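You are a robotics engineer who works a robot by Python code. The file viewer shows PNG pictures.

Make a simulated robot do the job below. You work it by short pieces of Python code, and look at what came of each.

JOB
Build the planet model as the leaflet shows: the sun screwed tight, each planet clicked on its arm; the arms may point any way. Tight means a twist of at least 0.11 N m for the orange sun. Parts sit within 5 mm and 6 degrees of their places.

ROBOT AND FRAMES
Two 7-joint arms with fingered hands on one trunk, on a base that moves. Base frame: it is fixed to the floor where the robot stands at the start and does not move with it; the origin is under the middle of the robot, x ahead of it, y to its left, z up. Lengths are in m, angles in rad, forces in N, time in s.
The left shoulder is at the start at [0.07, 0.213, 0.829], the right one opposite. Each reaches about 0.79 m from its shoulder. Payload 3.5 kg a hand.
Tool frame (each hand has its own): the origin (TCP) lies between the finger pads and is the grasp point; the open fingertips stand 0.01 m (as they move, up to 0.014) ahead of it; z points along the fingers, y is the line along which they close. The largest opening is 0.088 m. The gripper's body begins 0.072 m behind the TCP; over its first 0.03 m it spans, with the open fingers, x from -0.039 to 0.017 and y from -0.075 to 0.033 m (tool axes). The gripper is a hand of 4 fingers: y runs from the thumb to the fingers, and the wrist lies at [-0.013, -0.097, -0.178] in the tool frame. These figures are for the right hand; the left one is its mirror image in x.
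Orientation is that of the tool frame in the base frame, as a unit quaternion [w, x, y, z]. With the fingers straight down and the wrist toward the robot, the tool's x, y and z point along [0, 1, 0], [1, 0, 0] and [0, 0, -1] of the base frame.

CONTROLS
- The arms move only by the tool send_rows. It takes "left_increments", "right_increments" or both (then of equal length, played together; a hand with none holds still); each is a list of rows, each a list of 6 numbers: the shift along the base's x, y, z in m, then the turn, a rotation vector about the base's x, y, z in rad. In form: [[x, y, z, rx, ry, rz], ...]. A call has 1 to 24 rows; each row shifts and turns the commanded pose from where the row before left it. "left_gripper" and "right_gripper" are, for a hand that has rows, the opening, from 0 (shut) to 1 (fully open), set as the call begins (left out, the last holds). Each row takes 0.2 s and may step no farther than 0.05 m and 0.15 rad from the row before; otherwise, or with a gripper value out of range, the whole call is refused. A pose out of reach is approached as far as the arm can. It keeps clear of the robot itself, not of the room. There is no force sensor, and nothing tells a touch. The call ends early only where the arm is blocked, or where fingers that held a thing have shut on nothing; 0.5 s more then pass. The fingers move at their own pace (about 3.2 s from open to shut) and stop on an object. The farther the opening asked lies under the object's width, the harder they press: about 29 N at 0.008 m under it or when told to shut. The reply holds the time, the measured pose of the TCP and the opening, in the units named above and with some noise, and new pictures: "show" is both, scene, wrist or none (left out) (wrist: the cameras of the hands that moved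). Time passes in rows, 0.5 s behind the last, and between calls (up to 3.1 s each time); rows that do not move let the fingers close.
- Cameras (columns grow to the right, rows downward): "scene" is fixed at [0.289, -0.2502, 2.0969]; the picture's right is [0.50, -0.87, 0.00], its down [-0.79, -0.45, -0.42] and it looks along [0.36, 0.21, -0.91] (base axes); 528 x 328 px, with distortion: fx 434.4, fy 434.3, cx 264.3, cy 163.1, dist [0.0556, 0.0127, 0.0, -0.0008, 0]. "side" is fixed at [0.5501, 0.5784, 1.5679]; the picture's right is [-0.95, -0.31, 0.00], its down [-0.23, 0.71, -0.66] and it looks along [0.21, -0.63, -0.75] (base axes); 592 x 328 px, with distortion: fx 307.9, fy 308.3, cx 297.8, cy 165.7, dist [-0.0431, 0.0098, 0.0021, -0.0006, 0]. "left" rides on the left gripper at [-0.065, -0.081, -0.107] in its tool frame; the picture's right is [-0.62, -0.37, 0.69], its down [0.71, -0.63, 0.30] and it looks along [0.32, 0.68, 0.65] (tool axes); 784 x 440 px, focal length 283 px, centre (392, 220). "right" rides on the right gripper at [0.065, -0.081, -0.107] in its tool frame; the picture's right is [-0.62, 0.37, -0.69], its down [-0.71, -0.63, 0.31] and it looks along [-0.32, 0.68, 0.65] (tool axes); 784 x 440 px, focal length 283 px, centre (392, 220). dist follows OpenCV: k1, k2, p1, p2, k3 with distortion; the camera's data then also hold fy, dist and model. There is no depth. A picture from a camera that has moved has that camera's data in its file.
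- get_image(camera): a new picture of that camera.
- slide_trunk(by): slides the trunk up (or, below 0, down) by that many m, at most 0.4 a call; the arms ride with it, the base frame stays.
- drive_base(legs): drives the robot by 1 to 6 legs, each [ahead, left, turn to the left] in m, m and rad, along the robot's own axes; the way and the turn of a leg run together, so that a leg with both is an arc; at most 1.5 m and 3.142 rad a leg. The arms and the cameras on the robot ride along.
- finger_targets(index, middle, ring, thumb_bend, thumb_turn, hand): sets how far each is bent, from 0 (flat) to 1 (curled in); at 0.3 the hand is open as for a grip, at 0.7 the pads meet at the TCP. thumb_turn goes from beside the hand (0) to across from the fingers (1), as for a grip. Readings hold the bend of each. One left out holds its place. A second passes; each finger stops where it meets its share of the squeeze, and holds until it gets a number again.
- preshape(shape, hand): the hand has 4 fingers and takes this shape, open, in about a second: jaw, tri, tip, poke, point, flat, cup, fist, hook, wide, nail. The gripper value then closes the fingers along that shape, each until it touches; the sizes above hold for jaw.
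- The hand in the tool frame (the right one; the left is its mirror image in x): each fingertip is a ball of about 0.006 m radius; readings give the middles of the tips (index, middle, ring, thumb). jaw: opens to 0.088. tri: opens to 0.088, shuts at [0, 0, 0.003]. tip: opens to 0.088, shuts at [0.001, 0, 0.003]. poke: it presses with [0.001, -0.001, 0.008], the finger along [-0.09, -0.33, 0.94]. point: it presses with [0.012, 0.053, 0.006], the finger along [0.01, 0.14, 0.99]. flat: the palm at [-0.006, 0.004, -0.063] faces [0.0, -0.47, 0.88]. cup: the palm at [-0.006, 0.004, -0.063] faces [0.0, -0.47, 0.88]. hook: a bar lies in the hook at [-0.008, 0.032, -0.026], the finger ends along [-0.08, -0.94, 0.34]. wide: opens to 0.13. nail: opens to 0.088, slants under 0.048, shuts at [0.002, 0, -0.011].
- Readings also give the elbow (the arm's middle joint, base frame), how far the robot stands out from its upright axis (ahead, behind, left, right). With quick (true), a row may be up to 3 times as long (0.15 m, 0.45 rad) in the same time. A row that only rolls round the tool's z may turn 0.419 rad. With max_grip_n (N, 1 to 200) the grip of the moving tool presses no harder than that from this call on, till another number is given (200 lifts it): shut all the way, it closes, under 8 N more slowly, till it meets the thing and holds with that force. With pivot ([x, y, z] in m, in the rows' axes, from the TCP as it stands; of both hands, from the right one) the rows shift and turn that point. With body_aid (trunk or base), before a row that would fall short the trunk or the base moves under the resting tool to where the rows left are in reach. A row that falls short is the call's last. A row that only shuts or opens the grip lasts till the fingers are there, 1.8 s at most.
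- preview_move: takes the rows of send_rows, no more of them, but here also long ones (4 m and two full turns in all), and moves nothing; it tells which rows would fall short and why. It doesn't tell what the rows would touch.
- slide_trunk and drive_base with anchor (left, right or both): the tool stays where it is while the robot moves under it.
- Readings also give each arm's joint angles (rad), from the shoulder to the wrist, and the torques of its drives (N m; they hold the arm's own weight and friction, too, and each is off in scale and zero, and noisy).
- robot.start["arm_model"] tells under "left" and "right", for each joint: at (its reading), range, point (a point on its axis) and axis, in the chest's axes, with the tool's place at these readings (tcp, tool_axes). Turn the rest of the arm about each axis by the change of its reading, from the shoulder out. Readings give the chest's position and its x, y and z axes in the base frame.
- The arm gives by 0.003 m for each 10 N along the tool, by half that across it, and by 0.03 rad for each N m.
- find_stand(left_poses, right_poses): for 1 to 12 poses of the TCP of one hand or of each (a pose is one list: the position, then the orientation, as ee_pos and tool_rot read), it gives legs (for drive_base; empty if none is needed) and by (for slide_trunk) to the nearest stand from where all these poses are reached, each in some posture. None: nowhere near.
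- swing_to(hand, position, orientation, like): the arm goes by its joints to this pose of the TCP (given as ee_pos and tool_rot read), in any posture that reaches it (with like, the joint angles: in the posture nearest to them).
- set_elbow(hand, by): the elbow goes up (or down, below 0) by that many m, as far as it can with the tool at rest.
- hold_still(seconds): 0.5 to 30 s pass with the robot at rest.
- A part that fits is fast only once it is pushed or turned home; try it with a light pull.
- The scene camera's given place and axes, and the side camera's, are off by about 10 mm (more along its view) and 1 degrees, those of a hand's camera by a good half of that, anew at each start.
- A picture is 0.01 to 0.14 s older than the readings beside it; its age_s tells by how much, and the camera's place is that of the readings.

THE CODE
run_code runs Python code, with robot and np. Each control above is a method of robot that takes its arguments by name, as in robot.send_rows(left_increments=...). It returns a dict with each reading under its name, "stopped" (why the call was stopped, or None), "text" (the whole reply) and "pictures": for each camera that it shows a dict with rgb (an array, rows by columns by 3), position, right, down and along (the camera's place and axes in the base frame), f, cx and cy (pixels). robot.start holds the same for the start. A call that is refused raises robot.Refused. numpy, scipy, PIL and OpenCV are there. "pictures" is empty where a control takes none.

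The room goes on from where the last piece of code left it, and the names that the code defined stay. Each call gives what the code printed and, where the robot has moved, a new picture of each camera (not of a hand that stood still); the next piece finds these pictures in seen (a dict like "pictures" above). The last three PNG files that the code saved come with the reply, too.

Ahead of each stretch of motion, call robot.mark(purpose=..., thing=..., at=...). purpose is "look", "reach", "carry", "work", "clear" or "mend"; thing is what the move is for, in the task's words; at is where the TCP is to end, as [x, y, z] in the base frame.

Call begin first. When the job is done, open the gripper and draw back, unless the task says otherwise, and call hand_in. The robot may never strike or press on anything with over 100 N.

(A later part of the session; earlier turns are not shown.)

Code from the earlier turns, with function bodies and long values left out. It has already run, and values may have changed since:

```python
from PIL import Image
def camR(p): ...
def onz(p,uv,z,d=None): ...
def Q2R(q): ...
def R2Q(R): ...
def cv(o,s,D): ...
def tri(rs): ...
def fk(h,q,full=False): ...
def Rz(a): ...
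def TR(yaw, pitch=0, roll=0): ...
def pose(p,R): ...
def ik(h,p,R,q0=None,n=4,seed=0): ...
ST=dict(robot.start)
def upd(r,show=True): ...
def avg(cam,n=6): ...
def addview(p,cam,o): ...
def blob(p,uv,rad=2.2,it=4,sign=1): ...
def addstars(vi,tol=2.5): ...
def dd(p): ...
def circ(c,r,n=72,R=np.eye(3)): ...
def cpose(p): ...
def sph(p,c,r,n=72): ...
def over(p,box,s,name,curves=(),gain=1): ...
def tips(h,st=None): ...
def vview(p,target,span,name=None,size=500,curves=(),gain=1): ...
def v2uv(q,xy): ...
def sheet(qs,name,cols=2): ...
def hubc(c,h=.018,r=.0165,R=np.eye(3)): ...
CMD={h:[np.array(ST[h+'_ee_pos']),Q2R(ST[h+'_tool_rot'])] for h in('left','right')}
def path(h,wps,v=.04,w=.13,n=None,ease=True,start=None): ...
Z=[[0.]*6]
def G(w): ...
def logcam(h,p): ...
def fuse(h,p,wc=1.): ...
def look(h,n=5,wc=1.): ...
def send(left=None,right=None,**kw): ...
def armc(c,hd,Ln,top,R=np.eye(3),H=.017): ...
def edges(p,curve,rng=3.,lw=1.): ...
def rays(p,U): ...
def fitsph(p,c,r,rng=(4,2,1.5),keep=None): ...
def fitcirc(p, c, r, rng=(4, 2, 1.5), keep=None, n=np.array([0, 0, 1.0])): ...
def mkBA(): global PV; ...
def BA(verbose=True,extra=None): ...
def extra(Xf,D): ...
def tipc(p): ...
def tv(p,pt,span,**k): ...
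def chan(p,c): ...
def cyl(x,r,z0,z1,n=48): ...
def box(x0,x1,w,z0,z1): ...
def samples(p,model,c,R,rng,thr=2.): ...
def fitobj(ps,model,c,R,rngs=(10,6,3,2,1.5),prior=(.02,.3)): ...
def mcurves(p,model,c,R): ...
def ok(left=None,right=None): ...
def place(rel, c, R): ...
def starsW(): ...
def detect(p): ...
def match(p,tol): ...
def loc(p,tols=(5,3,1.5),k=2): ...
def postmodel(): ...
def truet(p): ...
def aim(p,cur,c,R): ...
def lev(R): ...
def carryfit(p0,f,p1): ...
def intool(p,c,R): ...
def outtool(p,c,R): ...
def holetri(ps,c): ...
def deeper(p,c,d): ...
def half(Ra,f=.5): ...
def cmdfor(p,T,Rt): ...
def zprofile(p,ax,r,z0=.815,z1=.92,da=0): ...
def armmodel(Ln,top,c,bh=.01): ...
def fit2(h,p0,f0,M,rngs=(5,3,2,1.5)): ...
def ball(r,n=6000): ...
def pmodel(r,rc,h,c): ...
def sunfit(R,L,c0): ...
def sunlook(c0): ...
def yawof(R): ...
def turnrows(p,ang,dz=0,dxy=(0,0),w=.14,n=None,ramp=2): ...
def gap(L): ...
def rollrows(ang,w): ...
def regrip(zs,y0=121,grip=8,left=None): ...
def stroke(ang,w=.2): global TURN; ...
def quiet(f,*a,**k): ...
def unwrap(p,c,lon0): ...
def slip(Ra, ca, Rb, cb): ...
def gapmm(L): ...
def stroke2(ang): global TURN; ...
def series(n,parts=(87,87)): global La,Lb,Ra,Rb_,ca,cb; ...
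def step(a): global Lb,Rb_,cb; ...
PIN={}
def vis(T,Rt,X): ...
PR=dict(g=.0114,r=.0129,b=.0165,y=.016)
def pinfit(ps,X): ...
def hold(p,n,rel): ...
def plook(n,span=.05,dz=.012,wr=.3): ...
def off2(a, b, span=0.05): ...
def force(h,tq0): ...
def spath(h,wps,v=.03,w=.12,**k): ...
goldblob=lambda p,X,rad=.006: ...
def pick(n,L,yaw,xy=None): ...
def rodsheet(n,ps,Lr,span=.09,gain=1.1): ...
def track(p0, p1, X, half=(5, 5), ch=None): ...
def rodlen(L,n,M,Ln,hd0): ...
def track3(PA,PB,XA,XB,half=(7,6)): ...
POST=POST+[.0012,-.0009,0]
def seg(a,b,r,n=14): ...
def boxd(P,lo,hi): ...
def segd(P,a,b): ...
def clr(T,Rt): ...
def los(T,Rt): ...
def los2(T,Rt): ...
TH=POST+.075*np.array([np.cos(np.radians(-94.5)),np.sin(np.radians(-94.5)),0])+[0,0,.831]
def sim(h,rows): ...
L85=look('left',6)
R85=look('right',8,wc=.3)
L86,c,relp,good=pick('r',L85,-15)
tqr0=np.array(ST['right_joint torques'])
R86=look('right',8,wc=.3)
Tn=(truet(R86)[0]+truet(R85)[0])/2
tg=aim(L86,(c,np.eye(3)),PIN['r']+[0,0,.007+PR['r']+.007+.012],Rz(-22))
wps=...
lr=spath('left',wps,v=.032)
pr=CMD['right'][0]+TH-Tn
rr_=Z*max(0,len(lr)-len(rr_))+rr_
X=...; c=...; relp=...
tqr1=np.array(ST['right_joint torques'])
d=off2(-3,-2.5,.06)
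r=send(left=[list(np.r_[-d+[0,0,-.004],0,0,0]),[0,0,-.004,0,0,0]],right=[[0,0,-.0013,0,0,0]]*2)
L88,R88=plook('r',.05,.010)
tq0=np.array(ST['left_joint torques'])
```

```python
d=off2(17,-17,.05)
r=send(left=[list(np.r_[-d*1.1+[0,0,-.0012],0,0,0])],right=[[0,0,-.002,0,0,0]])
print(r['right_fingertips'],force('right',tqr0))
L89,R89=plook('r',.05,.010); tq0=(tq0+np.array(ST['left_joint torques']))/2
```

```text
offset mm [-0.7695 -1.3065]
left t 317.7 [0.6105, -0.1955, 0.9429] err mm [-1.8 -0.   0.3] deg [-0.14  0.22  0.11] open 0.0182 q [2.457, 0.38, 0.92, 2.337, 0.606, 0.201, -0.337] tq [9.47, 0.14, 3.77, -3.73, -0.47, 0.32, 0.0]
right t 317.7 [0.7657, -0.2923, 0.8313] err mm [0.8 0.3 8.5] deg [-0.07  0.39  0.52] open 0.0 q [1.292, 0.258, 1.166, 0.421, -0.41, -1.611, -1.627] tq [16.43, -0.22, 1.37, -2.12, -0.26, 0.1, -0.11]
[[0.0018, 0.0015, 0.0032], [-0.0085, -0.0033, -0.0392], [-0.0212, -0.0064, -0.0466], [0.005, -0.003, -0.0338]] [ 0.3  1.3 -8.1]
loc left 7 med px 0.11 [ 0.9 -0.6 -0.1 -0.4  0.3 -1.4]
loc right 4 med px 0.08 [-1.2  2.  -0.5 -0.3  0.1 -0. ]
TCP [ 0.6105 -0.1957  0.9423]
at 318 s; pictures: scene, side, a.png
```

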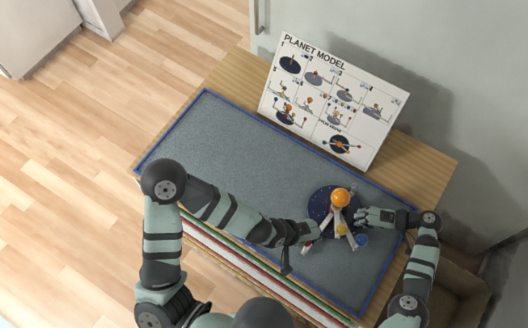

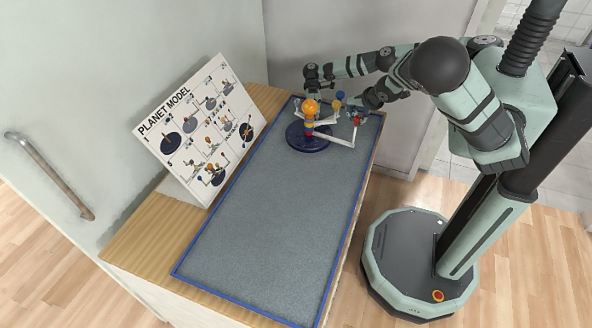

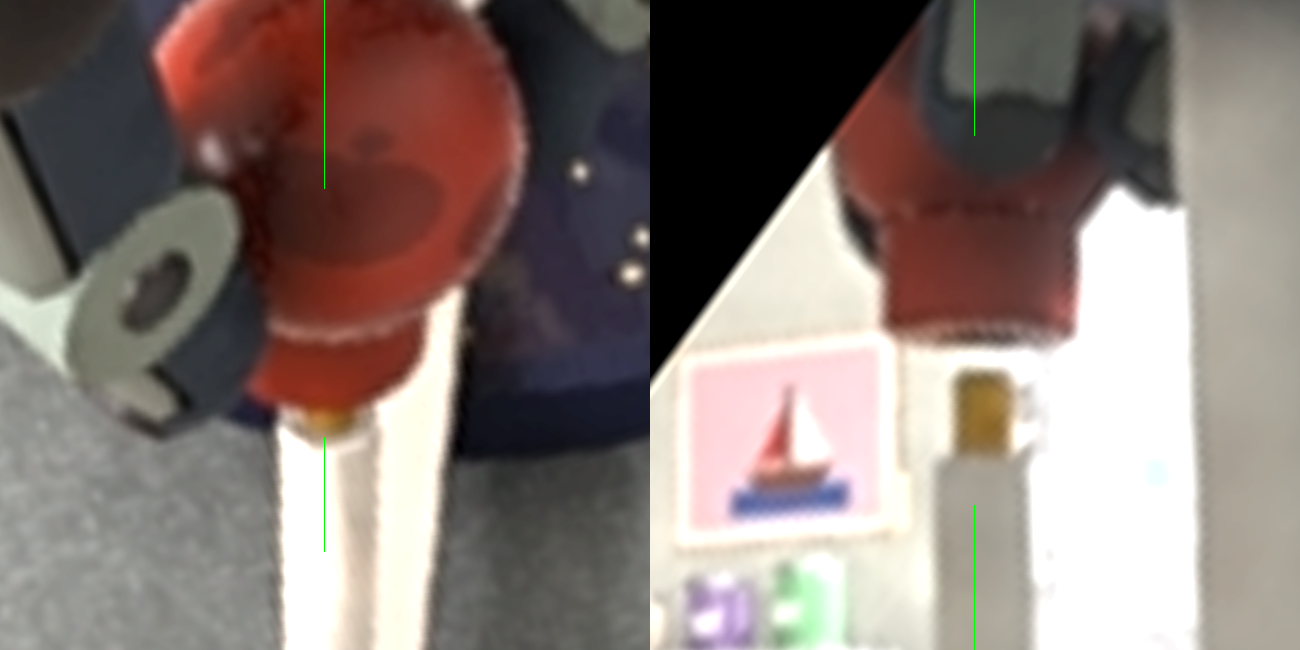

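```python
robot.mark(purpose='work',thing='red planet',at=list(map(float,PIN['r']+[0,0,.019])))
r=send(left=[[.0002,0,-.002,0,0,0],[0,0,-.002,0,0,0],[0,0,-.002,0,0,0],[0,0,-.002,0,0,0]])
L90,R90=plook('r',.05,.006); print(force('left',tq0),force('right',tqr0),r['left_fingertips'])
```

```text
left t 318.8 [0.6109, -0.1949, 0.9341] err mm [-1.6  0.6 -0.5] deg [0.02 0.16 0.11] open 0.018 q [2.435, 0.368, 0.909, 2.335, 0.599, 0.229, -0.342] tq [10.07, -0.37, 3.93, -3.38, -0.41, 0.43, 0.03]
loc: few stars 3
loc right 5 med px 0.16 [-0.9  1.9 -1.7 -0.3 -0.1 -0.1]
TCP [ 0.6128 -0.1961  0.9324]
[ 0.5 -0.3 -0.4] [ 0.9  1.6 -8.2] [[-0.0076, 0.0153, 0.0041], [0.0071, 0.0135, 0.0029], [0.0206, -0.0049, -0.0553], [0.0004, -0.017, 0.0027]]
at 319 s; pictures: scene, left, side, a.png
```

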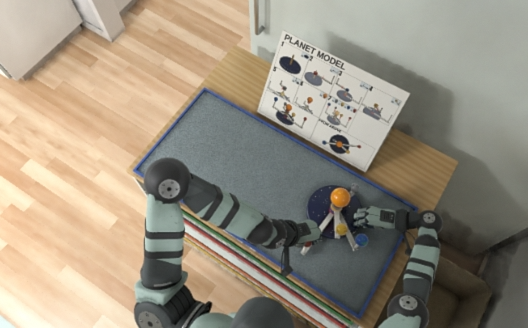

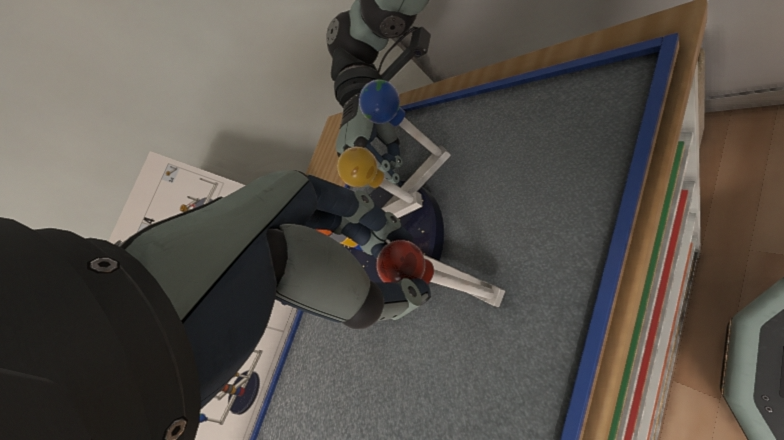

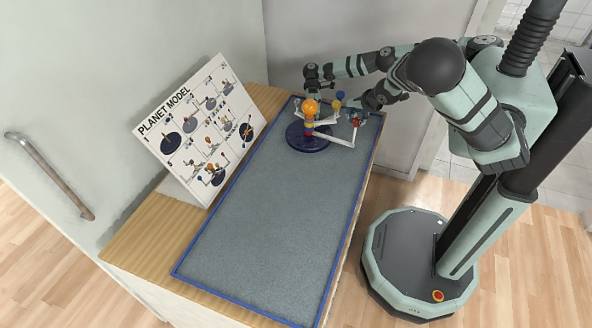

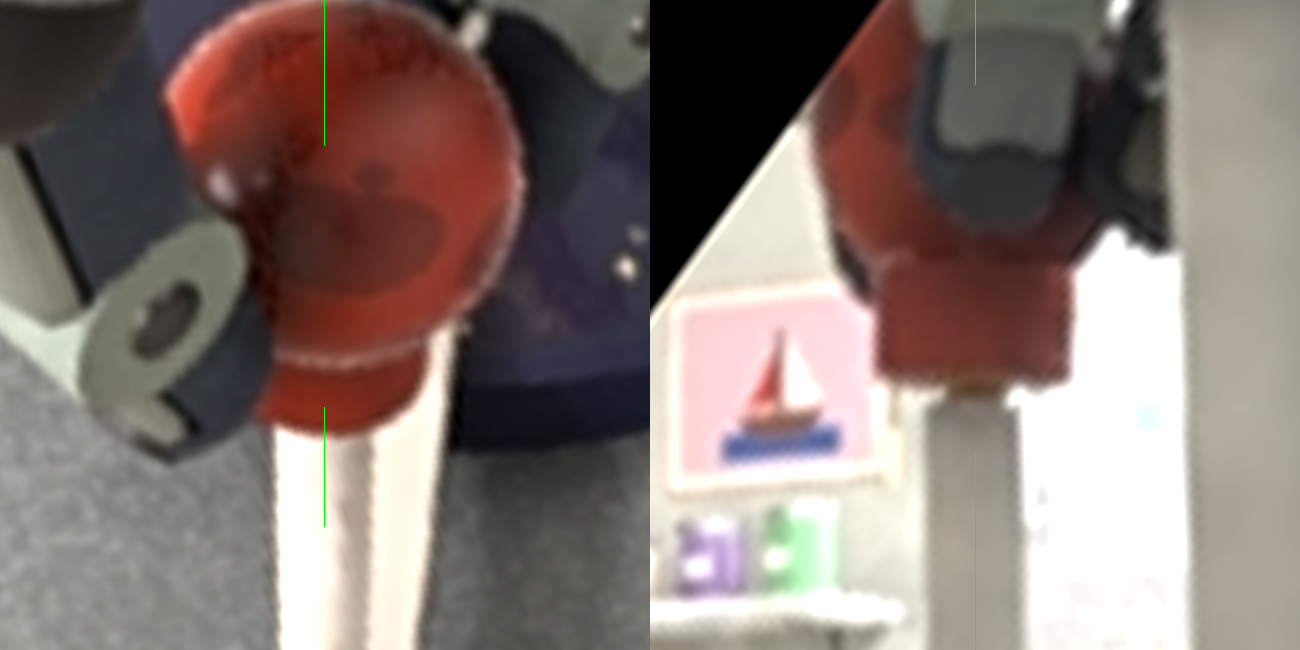

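```python
r=send(left=[[-.0002,0,-.002,0,0,0]]*5,right=[[0,0,-.0005,0,0,0]]*2,lg=0,max_grip_n=14)
L91,R91=plook('r',.05,.003); print(force('left',tq0),force('right',tqr0),r['left_fingertips'],r['right_fingertips'])
footr=PIN['r']+[0,0,-.076]
print(track(R90,R91,footr,(8,6)),track(R90,R91,PIN['r']+[0,0,.007],(9,4)))
def rv(ps,name='b.png'):
    o=[]
    for p in ps:
        q=dict(p); [q.__setitem__(k,R90[k]) for k in('position','right','down','along','dv')]
        o.append(np.array(vview(q,PIN['r']+[0,0,-.032],.11,size=1100)['im'])[:,400:700])
    Image.fromarray(np.hstack(o)).save(name)
rv([R89,R90,R91])
```

```text
left t 320.4 [0.6101, -0.194, 0.9253] err mm [-1.4  1.5  0.7] deg [ 0.12 -0.3  -0.04] open 0.016 q [2.41, 0.358, 0.895, 2.342, 0.592, 0.272, -0.351] tq [10.64, 0.53, 3.91, -3.67, -0.12, 0.72, 0.05]
right t 320.4 [0.7658, -0.292, 0.8313] err mm [0.9 0.6 9.5] deg [-0.17  0.3   0.74] open 0.0 q [1.288, 0.25, 1.173, 0.401, -0.396, -1.62, -1.641] tq [16.52, 0.5, 0.66, -1.63, -0.37, 0.39, -0.07]
loc left 5 med px 0.19 [ 1.2 -0.7 -2.4 -0.1  0.1 -0.1]
loc right 4 med px 0.09 [-1.3  1.2 -0.8 -0.3  0.1 -0. ]
TCP [ 0.6086 -0.1949  0.9259]
[1.1 1.1 1.9] [ 1.   1.2 -9.6] [[-0.0066, 0.0107, 0.0024], [0.0078, 0.0099, 0.0021], [0.0206, -0.0049, -0.0553], [-0.001, -0.0106, 0.0015]] [[0.0025, -0.0006, 0.002], [-0.0085, -0.0033, -0.0392], [-0.0212, -0.0064, -0.0466], [0.005, -0.003, -0.0338]]
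[1.   1.01 0.87] [ 0.8  -7.1   0.57]
at 320 s; pictures: scene, left, side, a.png, b.png
```

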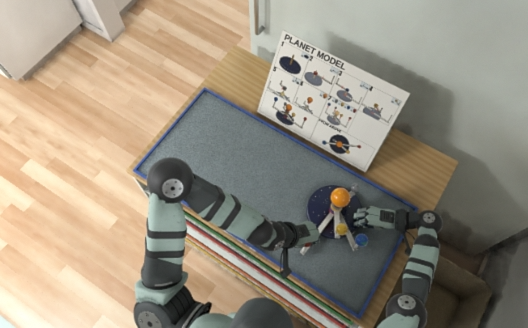

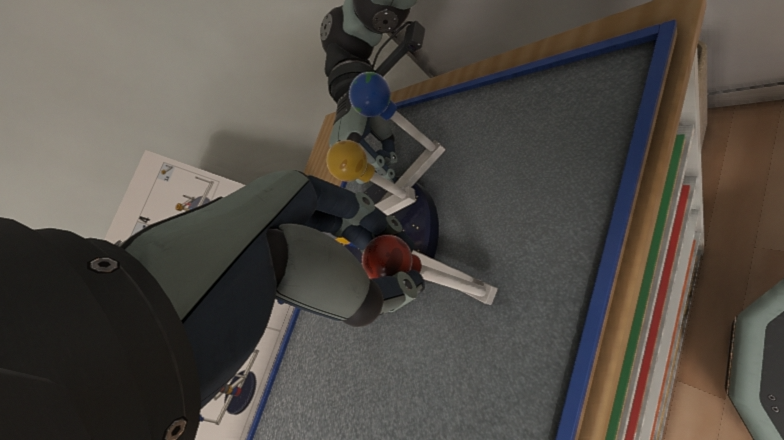

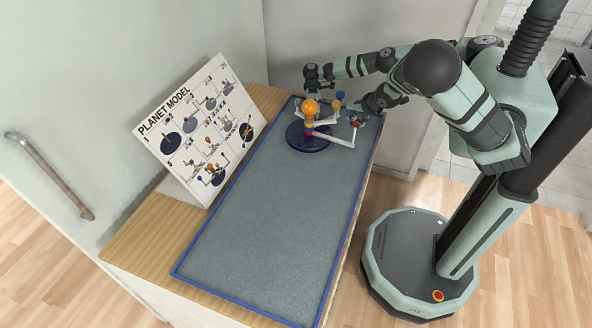

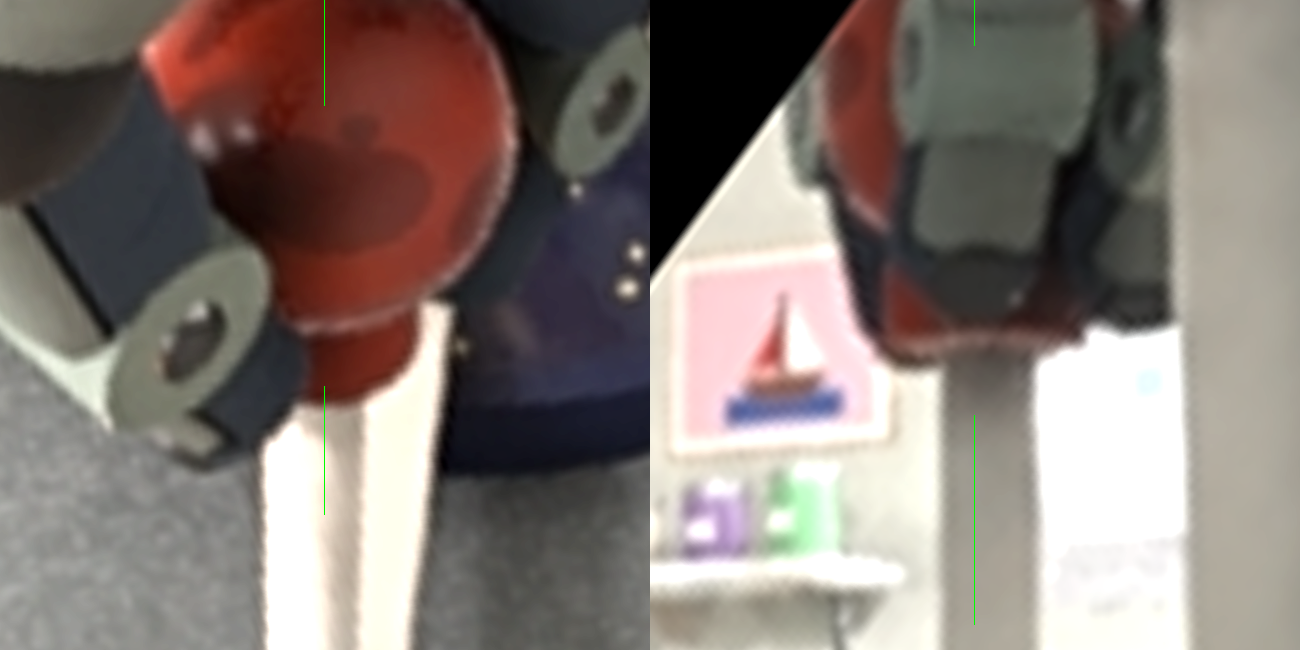

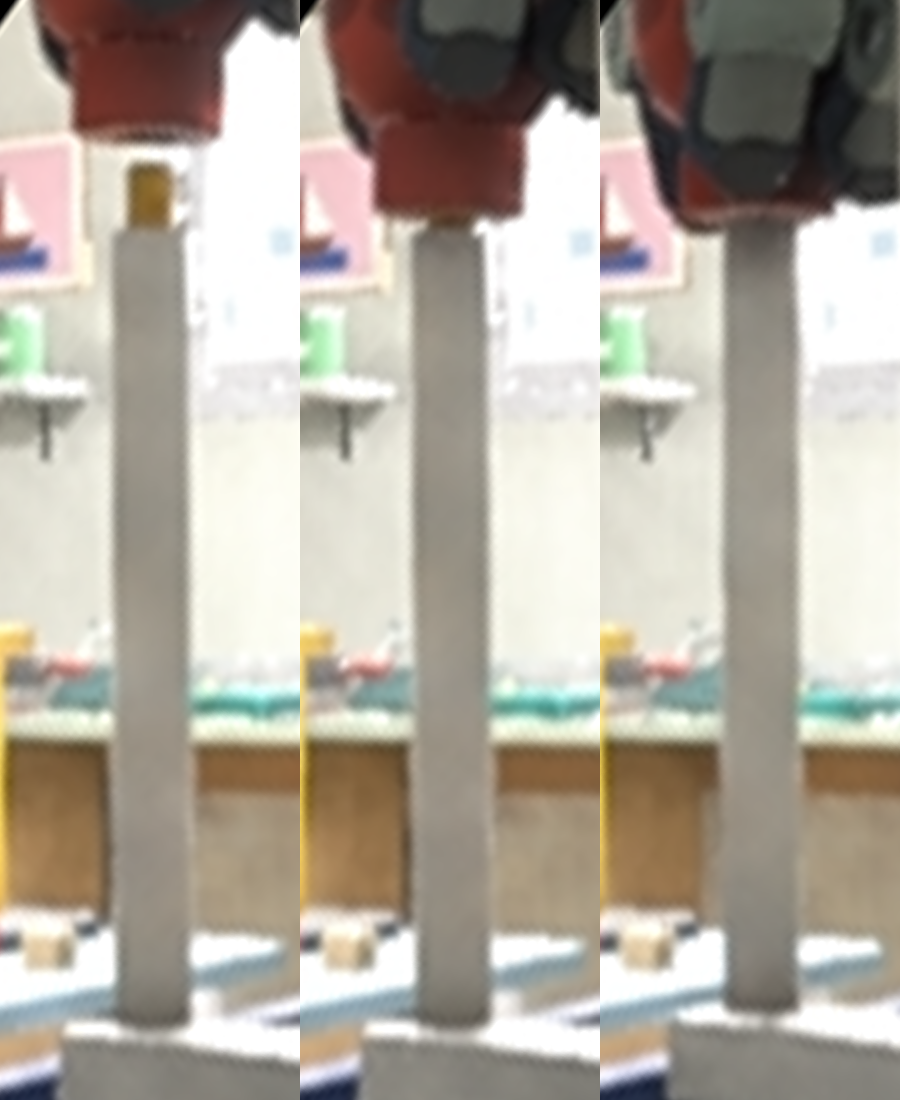

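```python
robot.mark(purpose='work',thing='red planet (light pull)',at=list(map(float,CMD['left'][0]+[0,0,.003])))
r=send(left=[[.0004,0,.0015,0,0,0]]*2,lg=0,max_grip_n=6)
L92,R92=plook('r',.05,.003); print(force('left',tq0),force('right',tqr0),r['left_fingertips'])
print(track(R90,R92,footr,(8,6)),track(R91,R92,footr,(8,6)),track(R91,R92,PIN['r']+[0,0,.003],(9,3)))
rv([R90,R91,R92])
```

```text
left t 321.3 [0.6113, -0.1955, 0.9272] err mm [-1.  -0.  -0.4] deg [ 0.27 -0.35  0.01] open 0.0153 q [2.417, 0.358, 0.899, 2.34, 0.595, 0.264, -0.347] tq [10.87, -0.25, 3.9, -3.71, -0.25, 0.58, 0.08]
loc left 4 med px 0.09 [ 1.1 -1.   0.2  0.1  0.4 -0.4]
loc right 4 med px 0.11 [-0.7  2.2 -0.6 -0.1  0.   0. ]
TCP [ 0.6117 -0.1965  0.9268]
[1.  0.3 0.7] [ 1.8  2.3 -9.2] [[-0.0067, 0.0112, 0.0029], [0.0085, 0.0105, 0.0025], [0.0206, -0.0049, -0.0553], [0.0006, -0.0135, 0.0009]]
[0.6  0.3  0.58] [0.1  2.12 0.72] [0.5  2.43 0.98]
at 321 s; pictures: scene, side, a.png, b.png
```

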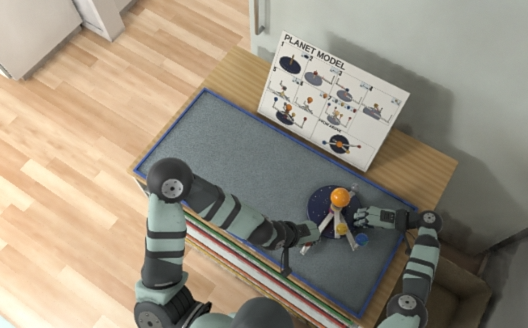

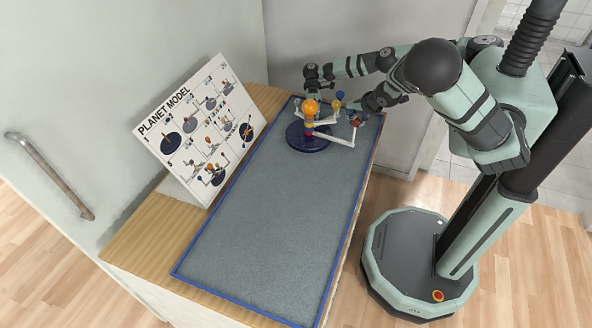

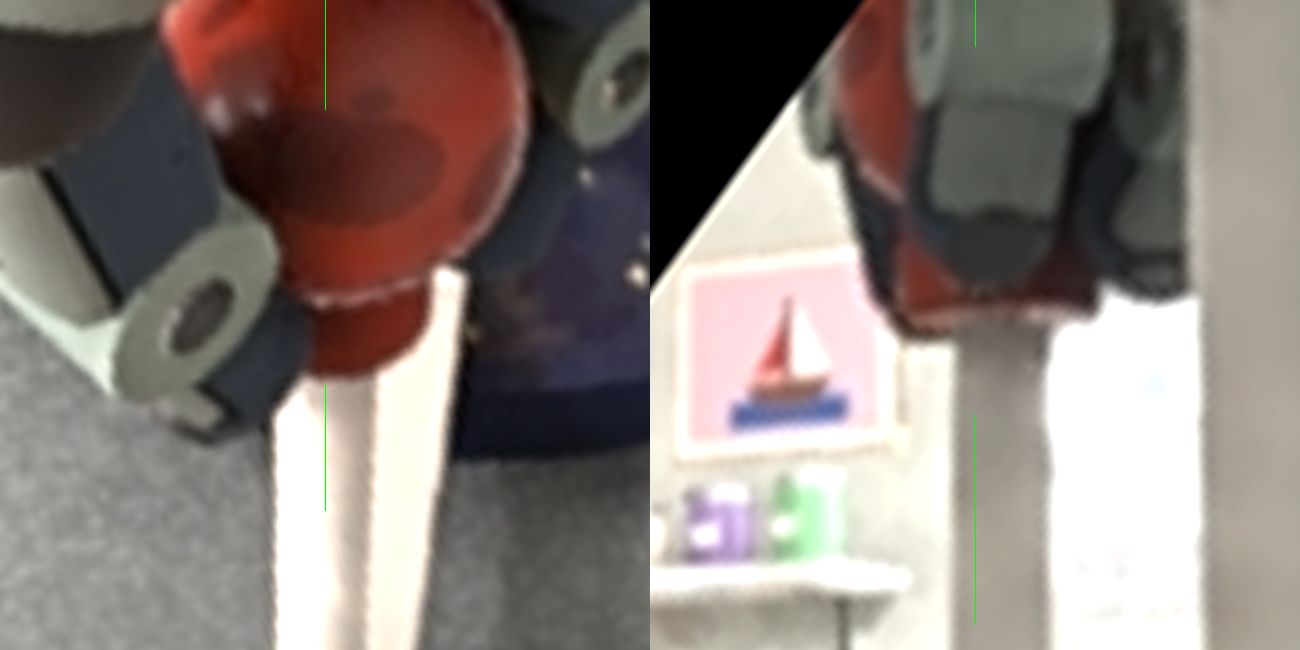

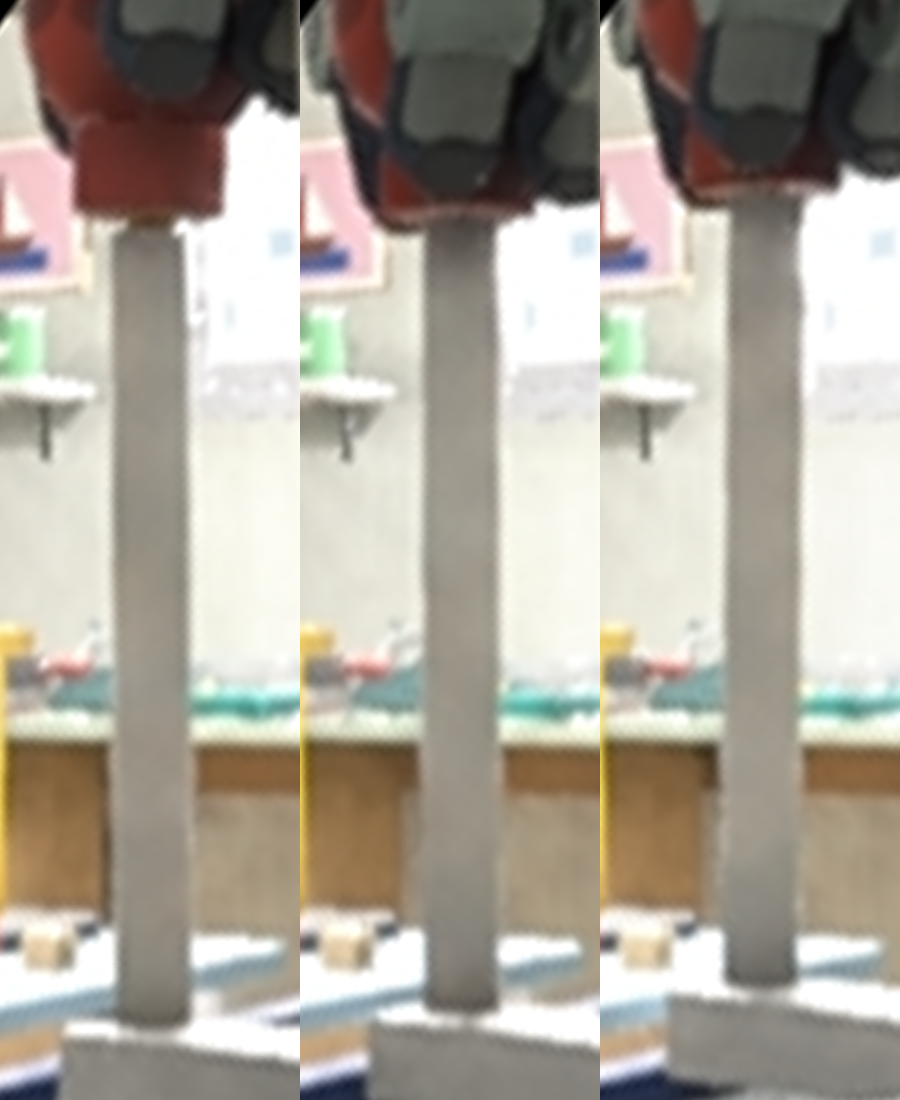

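```python
r=send(left=[[.0005,0,.0013,0,0,0]]*2)
L93,R93=plook('r',.05,.006); print(force('left',tq0),force('right',tqr0),r['left_fingertips'])
rv([R90,R92,R93])
```

```text
left t 322.2 [0.612, -0.1956, 0.9291] err mm [-1.3 -0.1 -1.1] deg [ 0.22 -0.25  0.11] open 0.0137 q [2.424, 0.361, 0.901, 2.337, 0.595, 0.253, -0.351] tq [10.92, 0.84, 3.96, -3.75, -0.35, 0.71, 0.05]
loc left 4 med px 0.15 [ 0.8 -0.8 -1.6  0.2 -0.   0.2]
loc right 4 med px 0.09 [-1.   2.  -0.6 -0.2  0.1 -0.1]
TCP [ 0.6113 -0.1961  0.9306]
[0.9 0.5 1.9] [ 1.6  3.  -9. ] [[-0.0067, 0.0112, 0.0029], [0.0085, 0.0105, 0.0025], [0.0206, -0.0049, -0.0553], [-0.0004, -0.0131, 0.0017]]
at 322 s; pictures: scene, side, a.png, b.png
```

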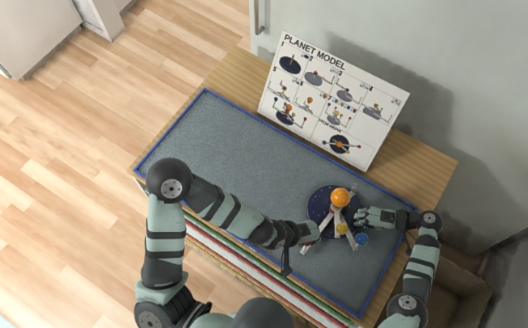

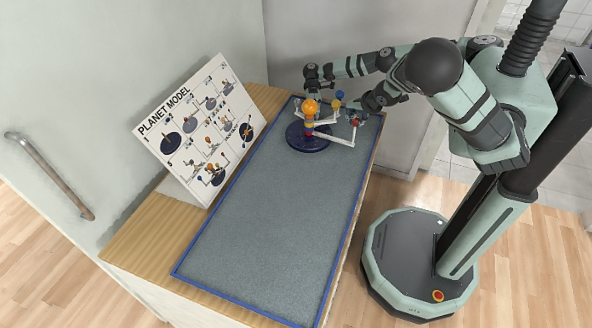

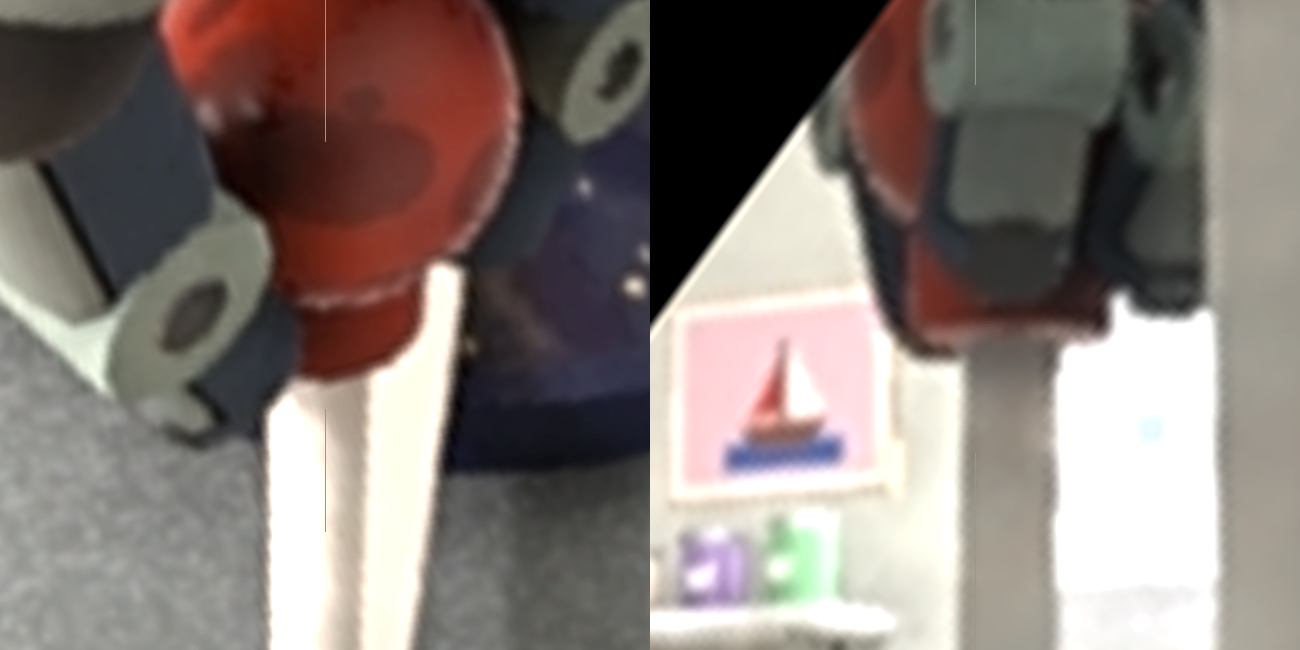

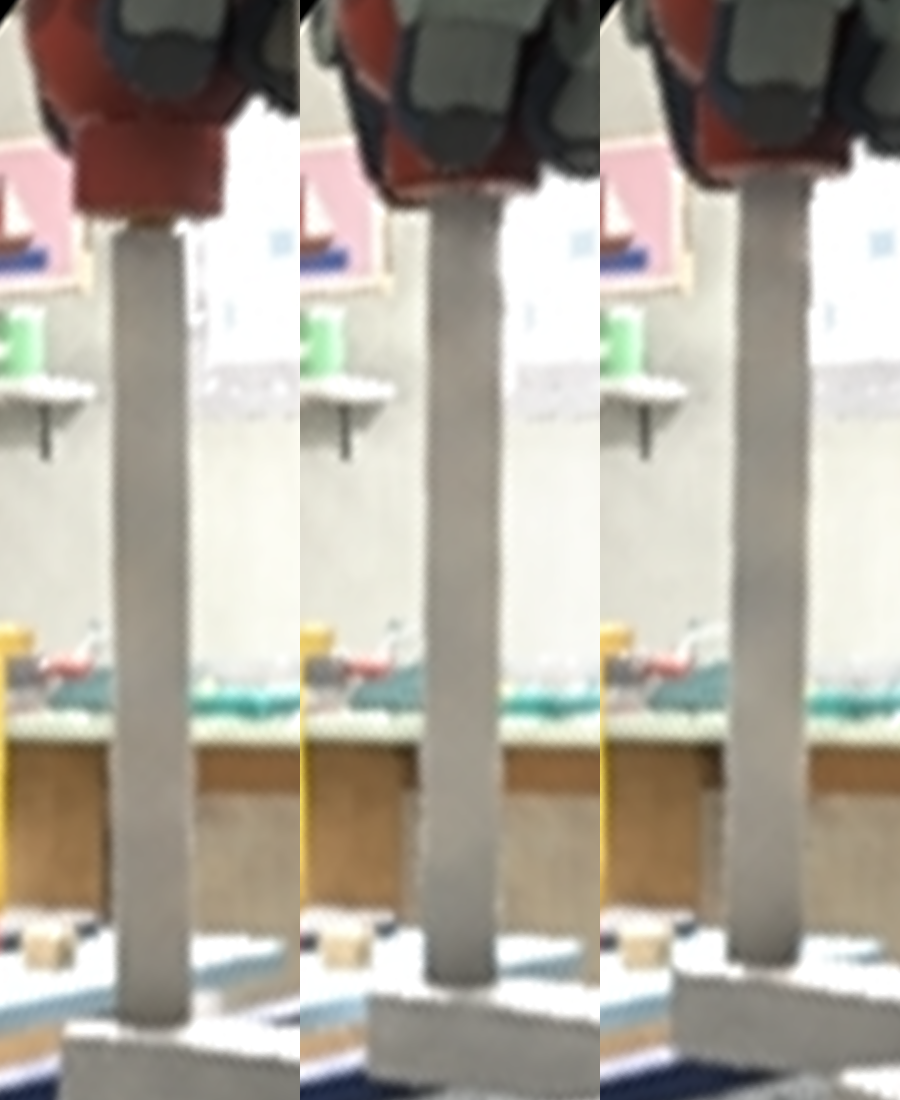

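```python
r=send(left=[[.0005,0,.0016,0,0,0]])
L94,R94=plook('r',.05,.008); print(force('left',tq0),force('right',tqr0),r['left_fingertips'])
rv([R90,R93,R94])
```

```text
left t 322.9 [0.6137, -0.1957, 0.9315] err mm [-0.1 -0.2 -0.3] deg [ 0.22 -0.25  0.11] open 0.0138 q [2.428, 0.363, 0.902, 2.335, 0.595, 0.248, -0.349] tq [11.29, 0.57, 4.29, -3.26, -0.49, 0.71, 0.01]
loc left 6 med px 0.13 [ 1.8 -1.2 -2.  -0.2  0.2 -0.2]
loc: few stars 1
TCP [ 0.6114 -0.1964  0.932 ]
[0.1 0.6 2.9] [ 2.   3.4 -8.9] [[-0.0067, 0.0112, 0.0029], [0.0085, 0.0105, 0.0025], [0.0206, -0.0049, -0.0553], [-0.0004, -0.0131, 0.0017]]
at 323 s; pictures: scene, side, a.png, b.png
```

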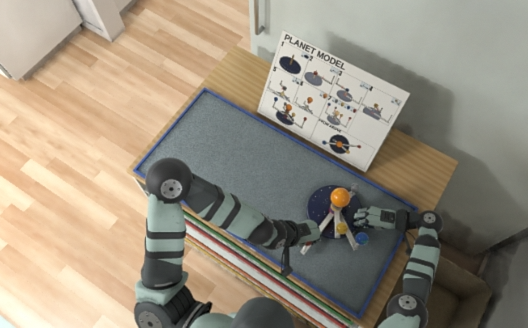

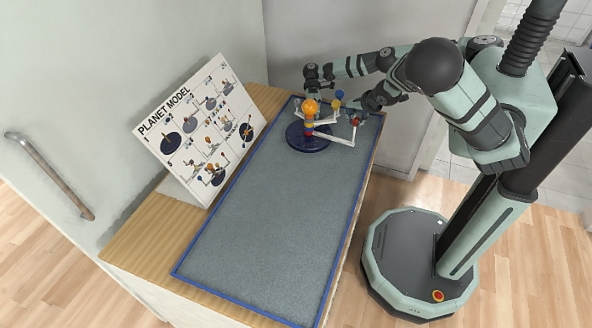

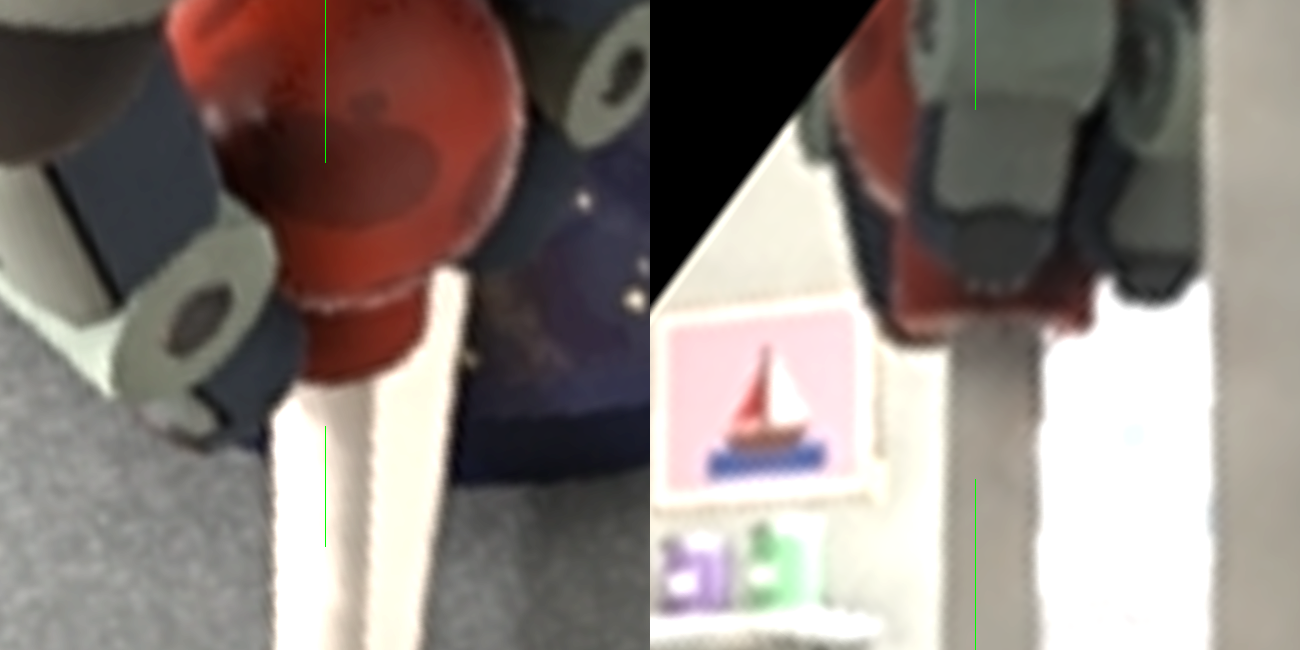

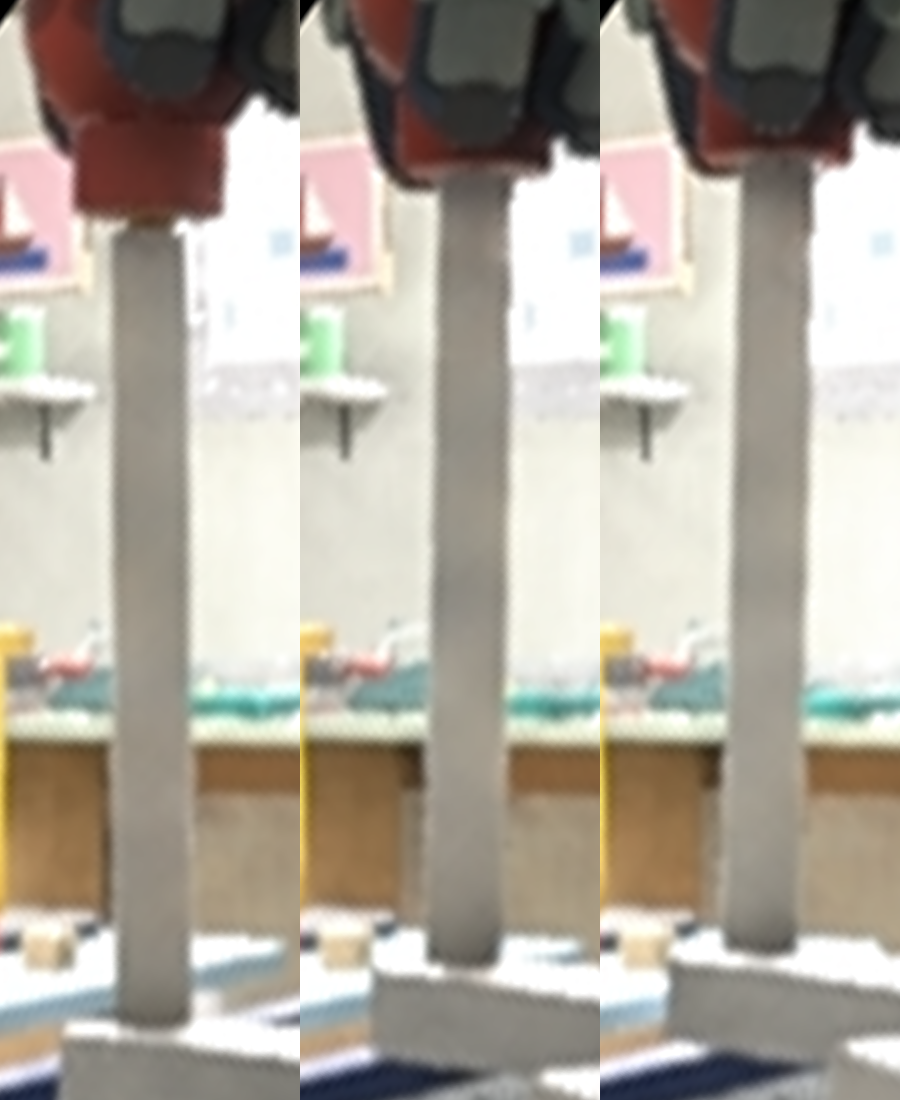

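```python
robot.mark(purpose='clear',thing='red planet',at=list(map(float,CMD['left'][0]+[-.0027,0,-.008])))
r=send(left=[[-.0009,0,-.0028,0,0,0]]*3); print(force('left',tq0))
r=send(left=Z,lg=G(.044)); print(r['left_fingertips'])
L95,R95=plook('r',.06,.012)
rv([R89,R90,R95])
```

```text
left t 324.0 [0.6108, -0.1968, 0.9233] err mm [-0.3 -1.3 -0.1] deg [ 0.12 -0.3   0.11] open 0.014 q [2.395, 0.367, 0.918, 2.346, 0.618, 0.279, -0.347] tq [9.25, 0.05, 3.91, -2.84, -0.17, 0.1, -0.02]
[-1.5  1.7  1. ]
left t 325.6 [0.6093, -0.1956, 0.9229] err mm [-1.8 -0.1 -0.5] deg [ 0.17 -0.14  0.11] open 0.0429 q [2.393, 0.365, 0.918, 2.346, 0.616, 0.279, -0.347] tq [10.63, -0.1, 4.39, -3.11, -0.4, 0.37, 0.02]
[[-0.0068, 0.0268, 0.0031], [0.0076, 0.028, 0.0029], [0.0206, -0.0061, -0.0472], [0.0004, -0.0282, 0.0023]]
loc left 5 med px 0.17 [ 0.9 -1.2 -1.1 -0.1 -0.  -0.5]
loc right 5 med px 0.13 [-0.9  2.3 -1.1 -0.3 -0.2 -0.1]
TCP [ 0.6091 -0.1968  0.9239]
at 326 s; pictures: scene, left, side, a.png, b.png
```

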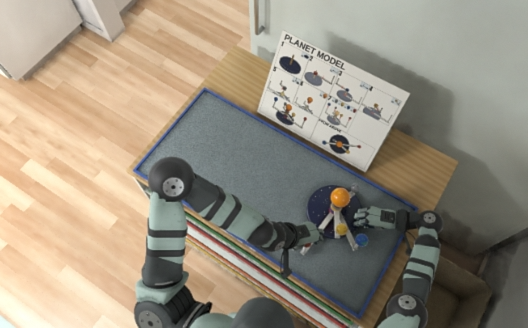

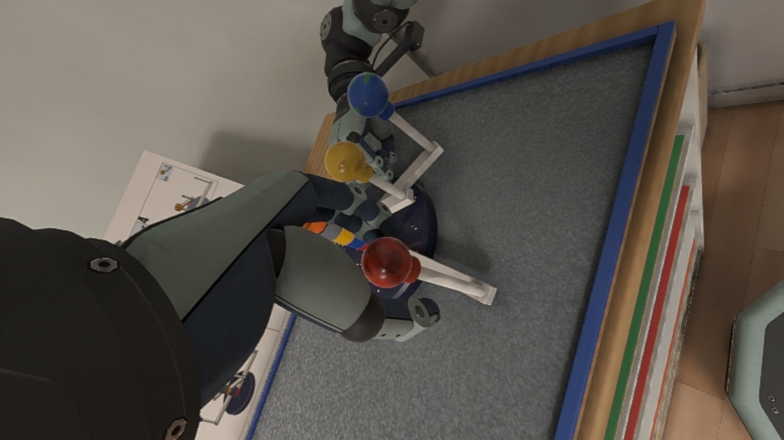

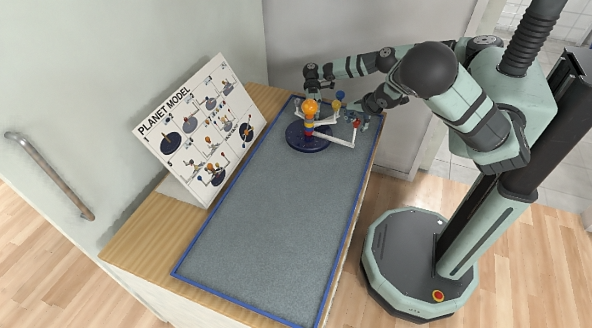

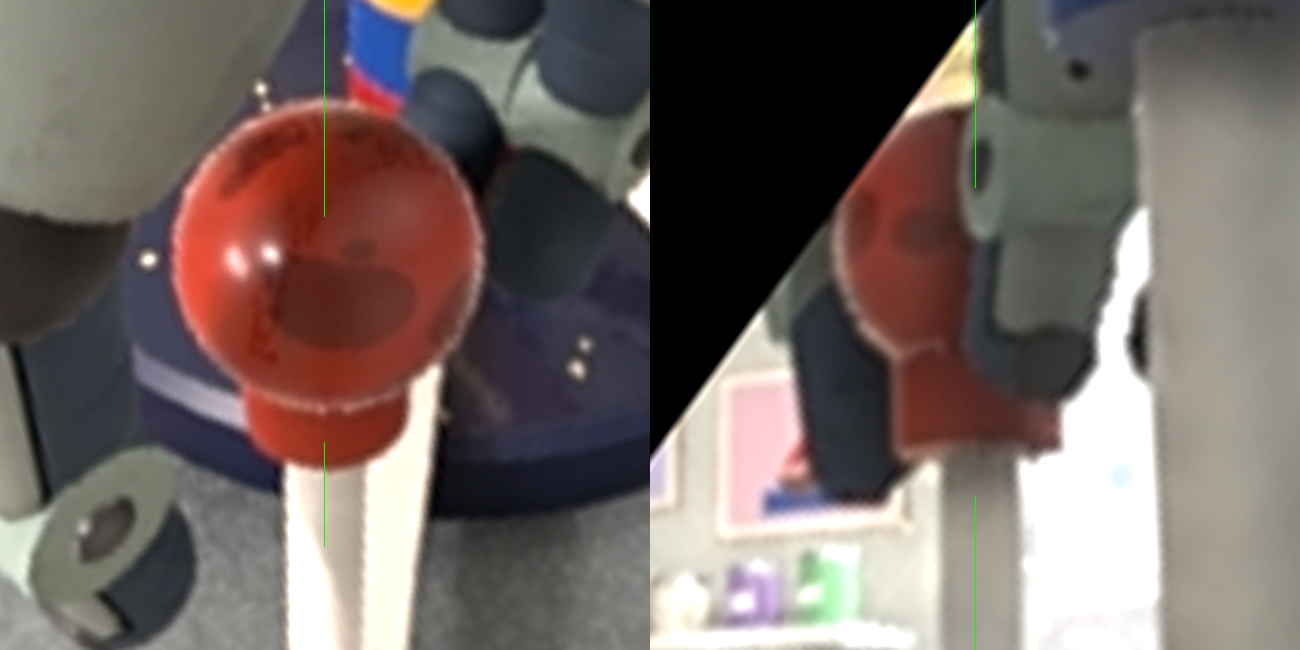

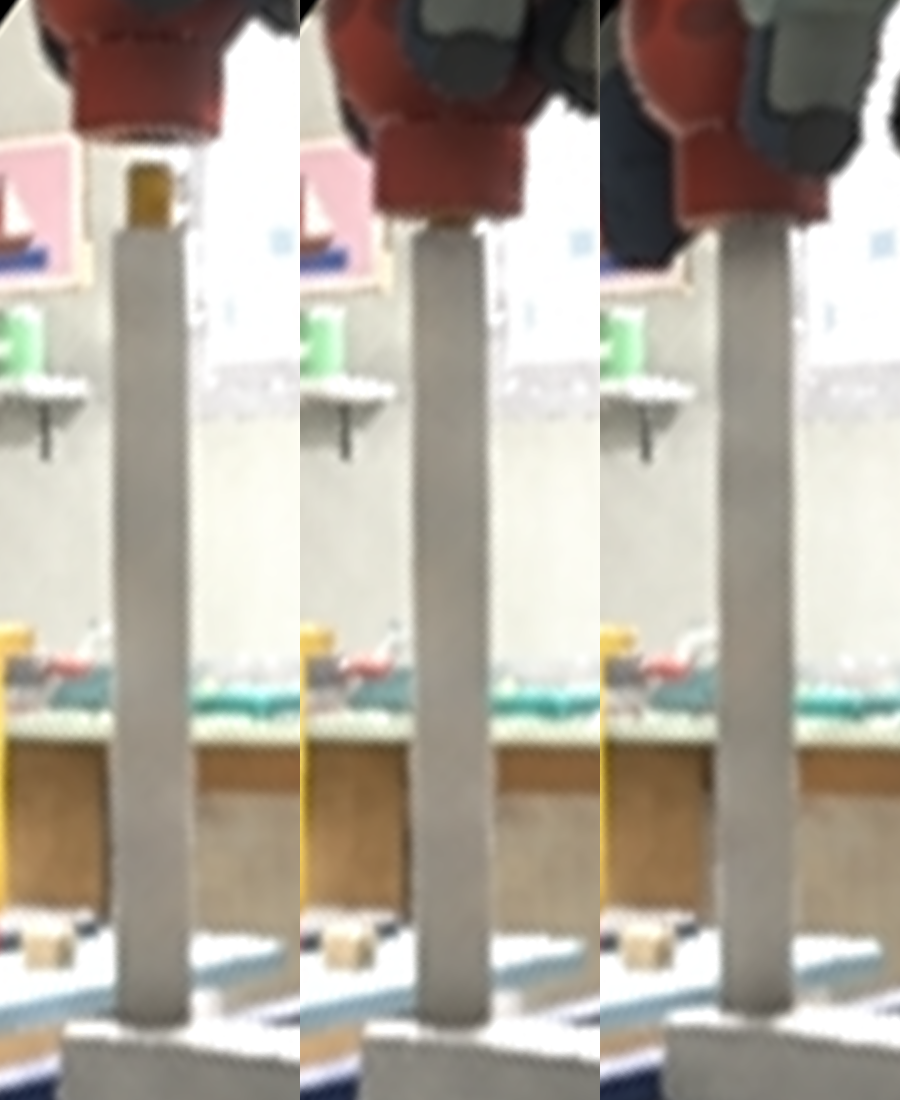

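```python
p0=CMD['left'][0]; q0=CMD['right'][0]
lr=spath('left',[(p0+[0,0,.05],CMD['left'][1]),(np.array([.615,-.16,1.0]),TR(-42,-1)),(np.array([.63,-.07,1.01]),TR(-55,-1))],v=.024)
rr_=spath('right',[(q0+[0,-.001,.016],CMD['right'][1]),(np.array([.775,-.34,.865]),TR(102,-27)),(np.array([.79,-.42,.91]),TR(92,-12))],n=len(lr))
print([round(clr(p+[0,0,.003],R)*1000) for p,R in sim('right',rr_)]); print(np.array([p for p,R in sim('left',lr)]).round(3))
if ok(lr,rr_):
    robot.mark(purpose='clear',thing='planet model',at=[.63,-.07,1.01])
    r=send(left=lr,right=rr_,lg=1)
    r=robot.preshape(shape='jaw',hand='right'); upd(r,False); print(r['left_opening'],r['right_opening'])
    L96=look('left',8); R96=look('right',8,wc=.3); loc(L96); loc(R96)
    sheet([vview(L96,POST+[-.04,-.02,.89],.32,size=750,gain=1.6),vview(R96,POST+[-.02,0,.89],.30,size=750,gain=1.1)],'a.png')
```

```text
[11, 8, 20, 38, 46, 52, 60, 71, 80, 84]
[[ 0.611 -0.195  0.933]
 [ 0.611 -0.195  0.95 ]
 [ 0.611 -0.195  0.971]
 [ 0.612 -0.185  0.988]
 [ 0.615 -0.161  1.   ]
 [ 0.618 -0.14   1.004]
 [ 0.621 -0.118  1.007]
 [ 0.625 -0.095  1.009]
 [ 0.628 -0.078  1.01 ]
 [ 0.63  -0.07   1.01 ]]
left t 328.1 [0.6298, -0.0704, 1.0095] err mm [-0.2 -0.4 -0.5] deg [-0.28 -0.13  0.17] open 0.0877 q [2.677, 0.92, 0.747, 2.22, 0.62, -0.342, -1.105] tq [8.03, -6.04, 5.38, -3.44, -0.86, 0.26, 0.07]
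right t 328.1 [0.7889, -0.4197, 0.9156] err mm [-1.1  0.3  5.6] deg [-0.06  0.32  0.45] open 0.0 q [1.908, 0.527, 0.456, 0.962, -0.6, -1.204, -1.328] tq [20.24, -1.63, 3.26, -5.08, -0.82, 0.06, 0.0]
0.0877 0.0804
loc left 21 med px 0.11 [ 1.6 -0.4 -0.4 -0.4  0.  -6.3]
loc right 31 med px 0.17 [-1.3  2.1 -1.6 -0.3 -1.6 -1.5]
at 330 s; pictures: scene, right, left, side, a.png
```

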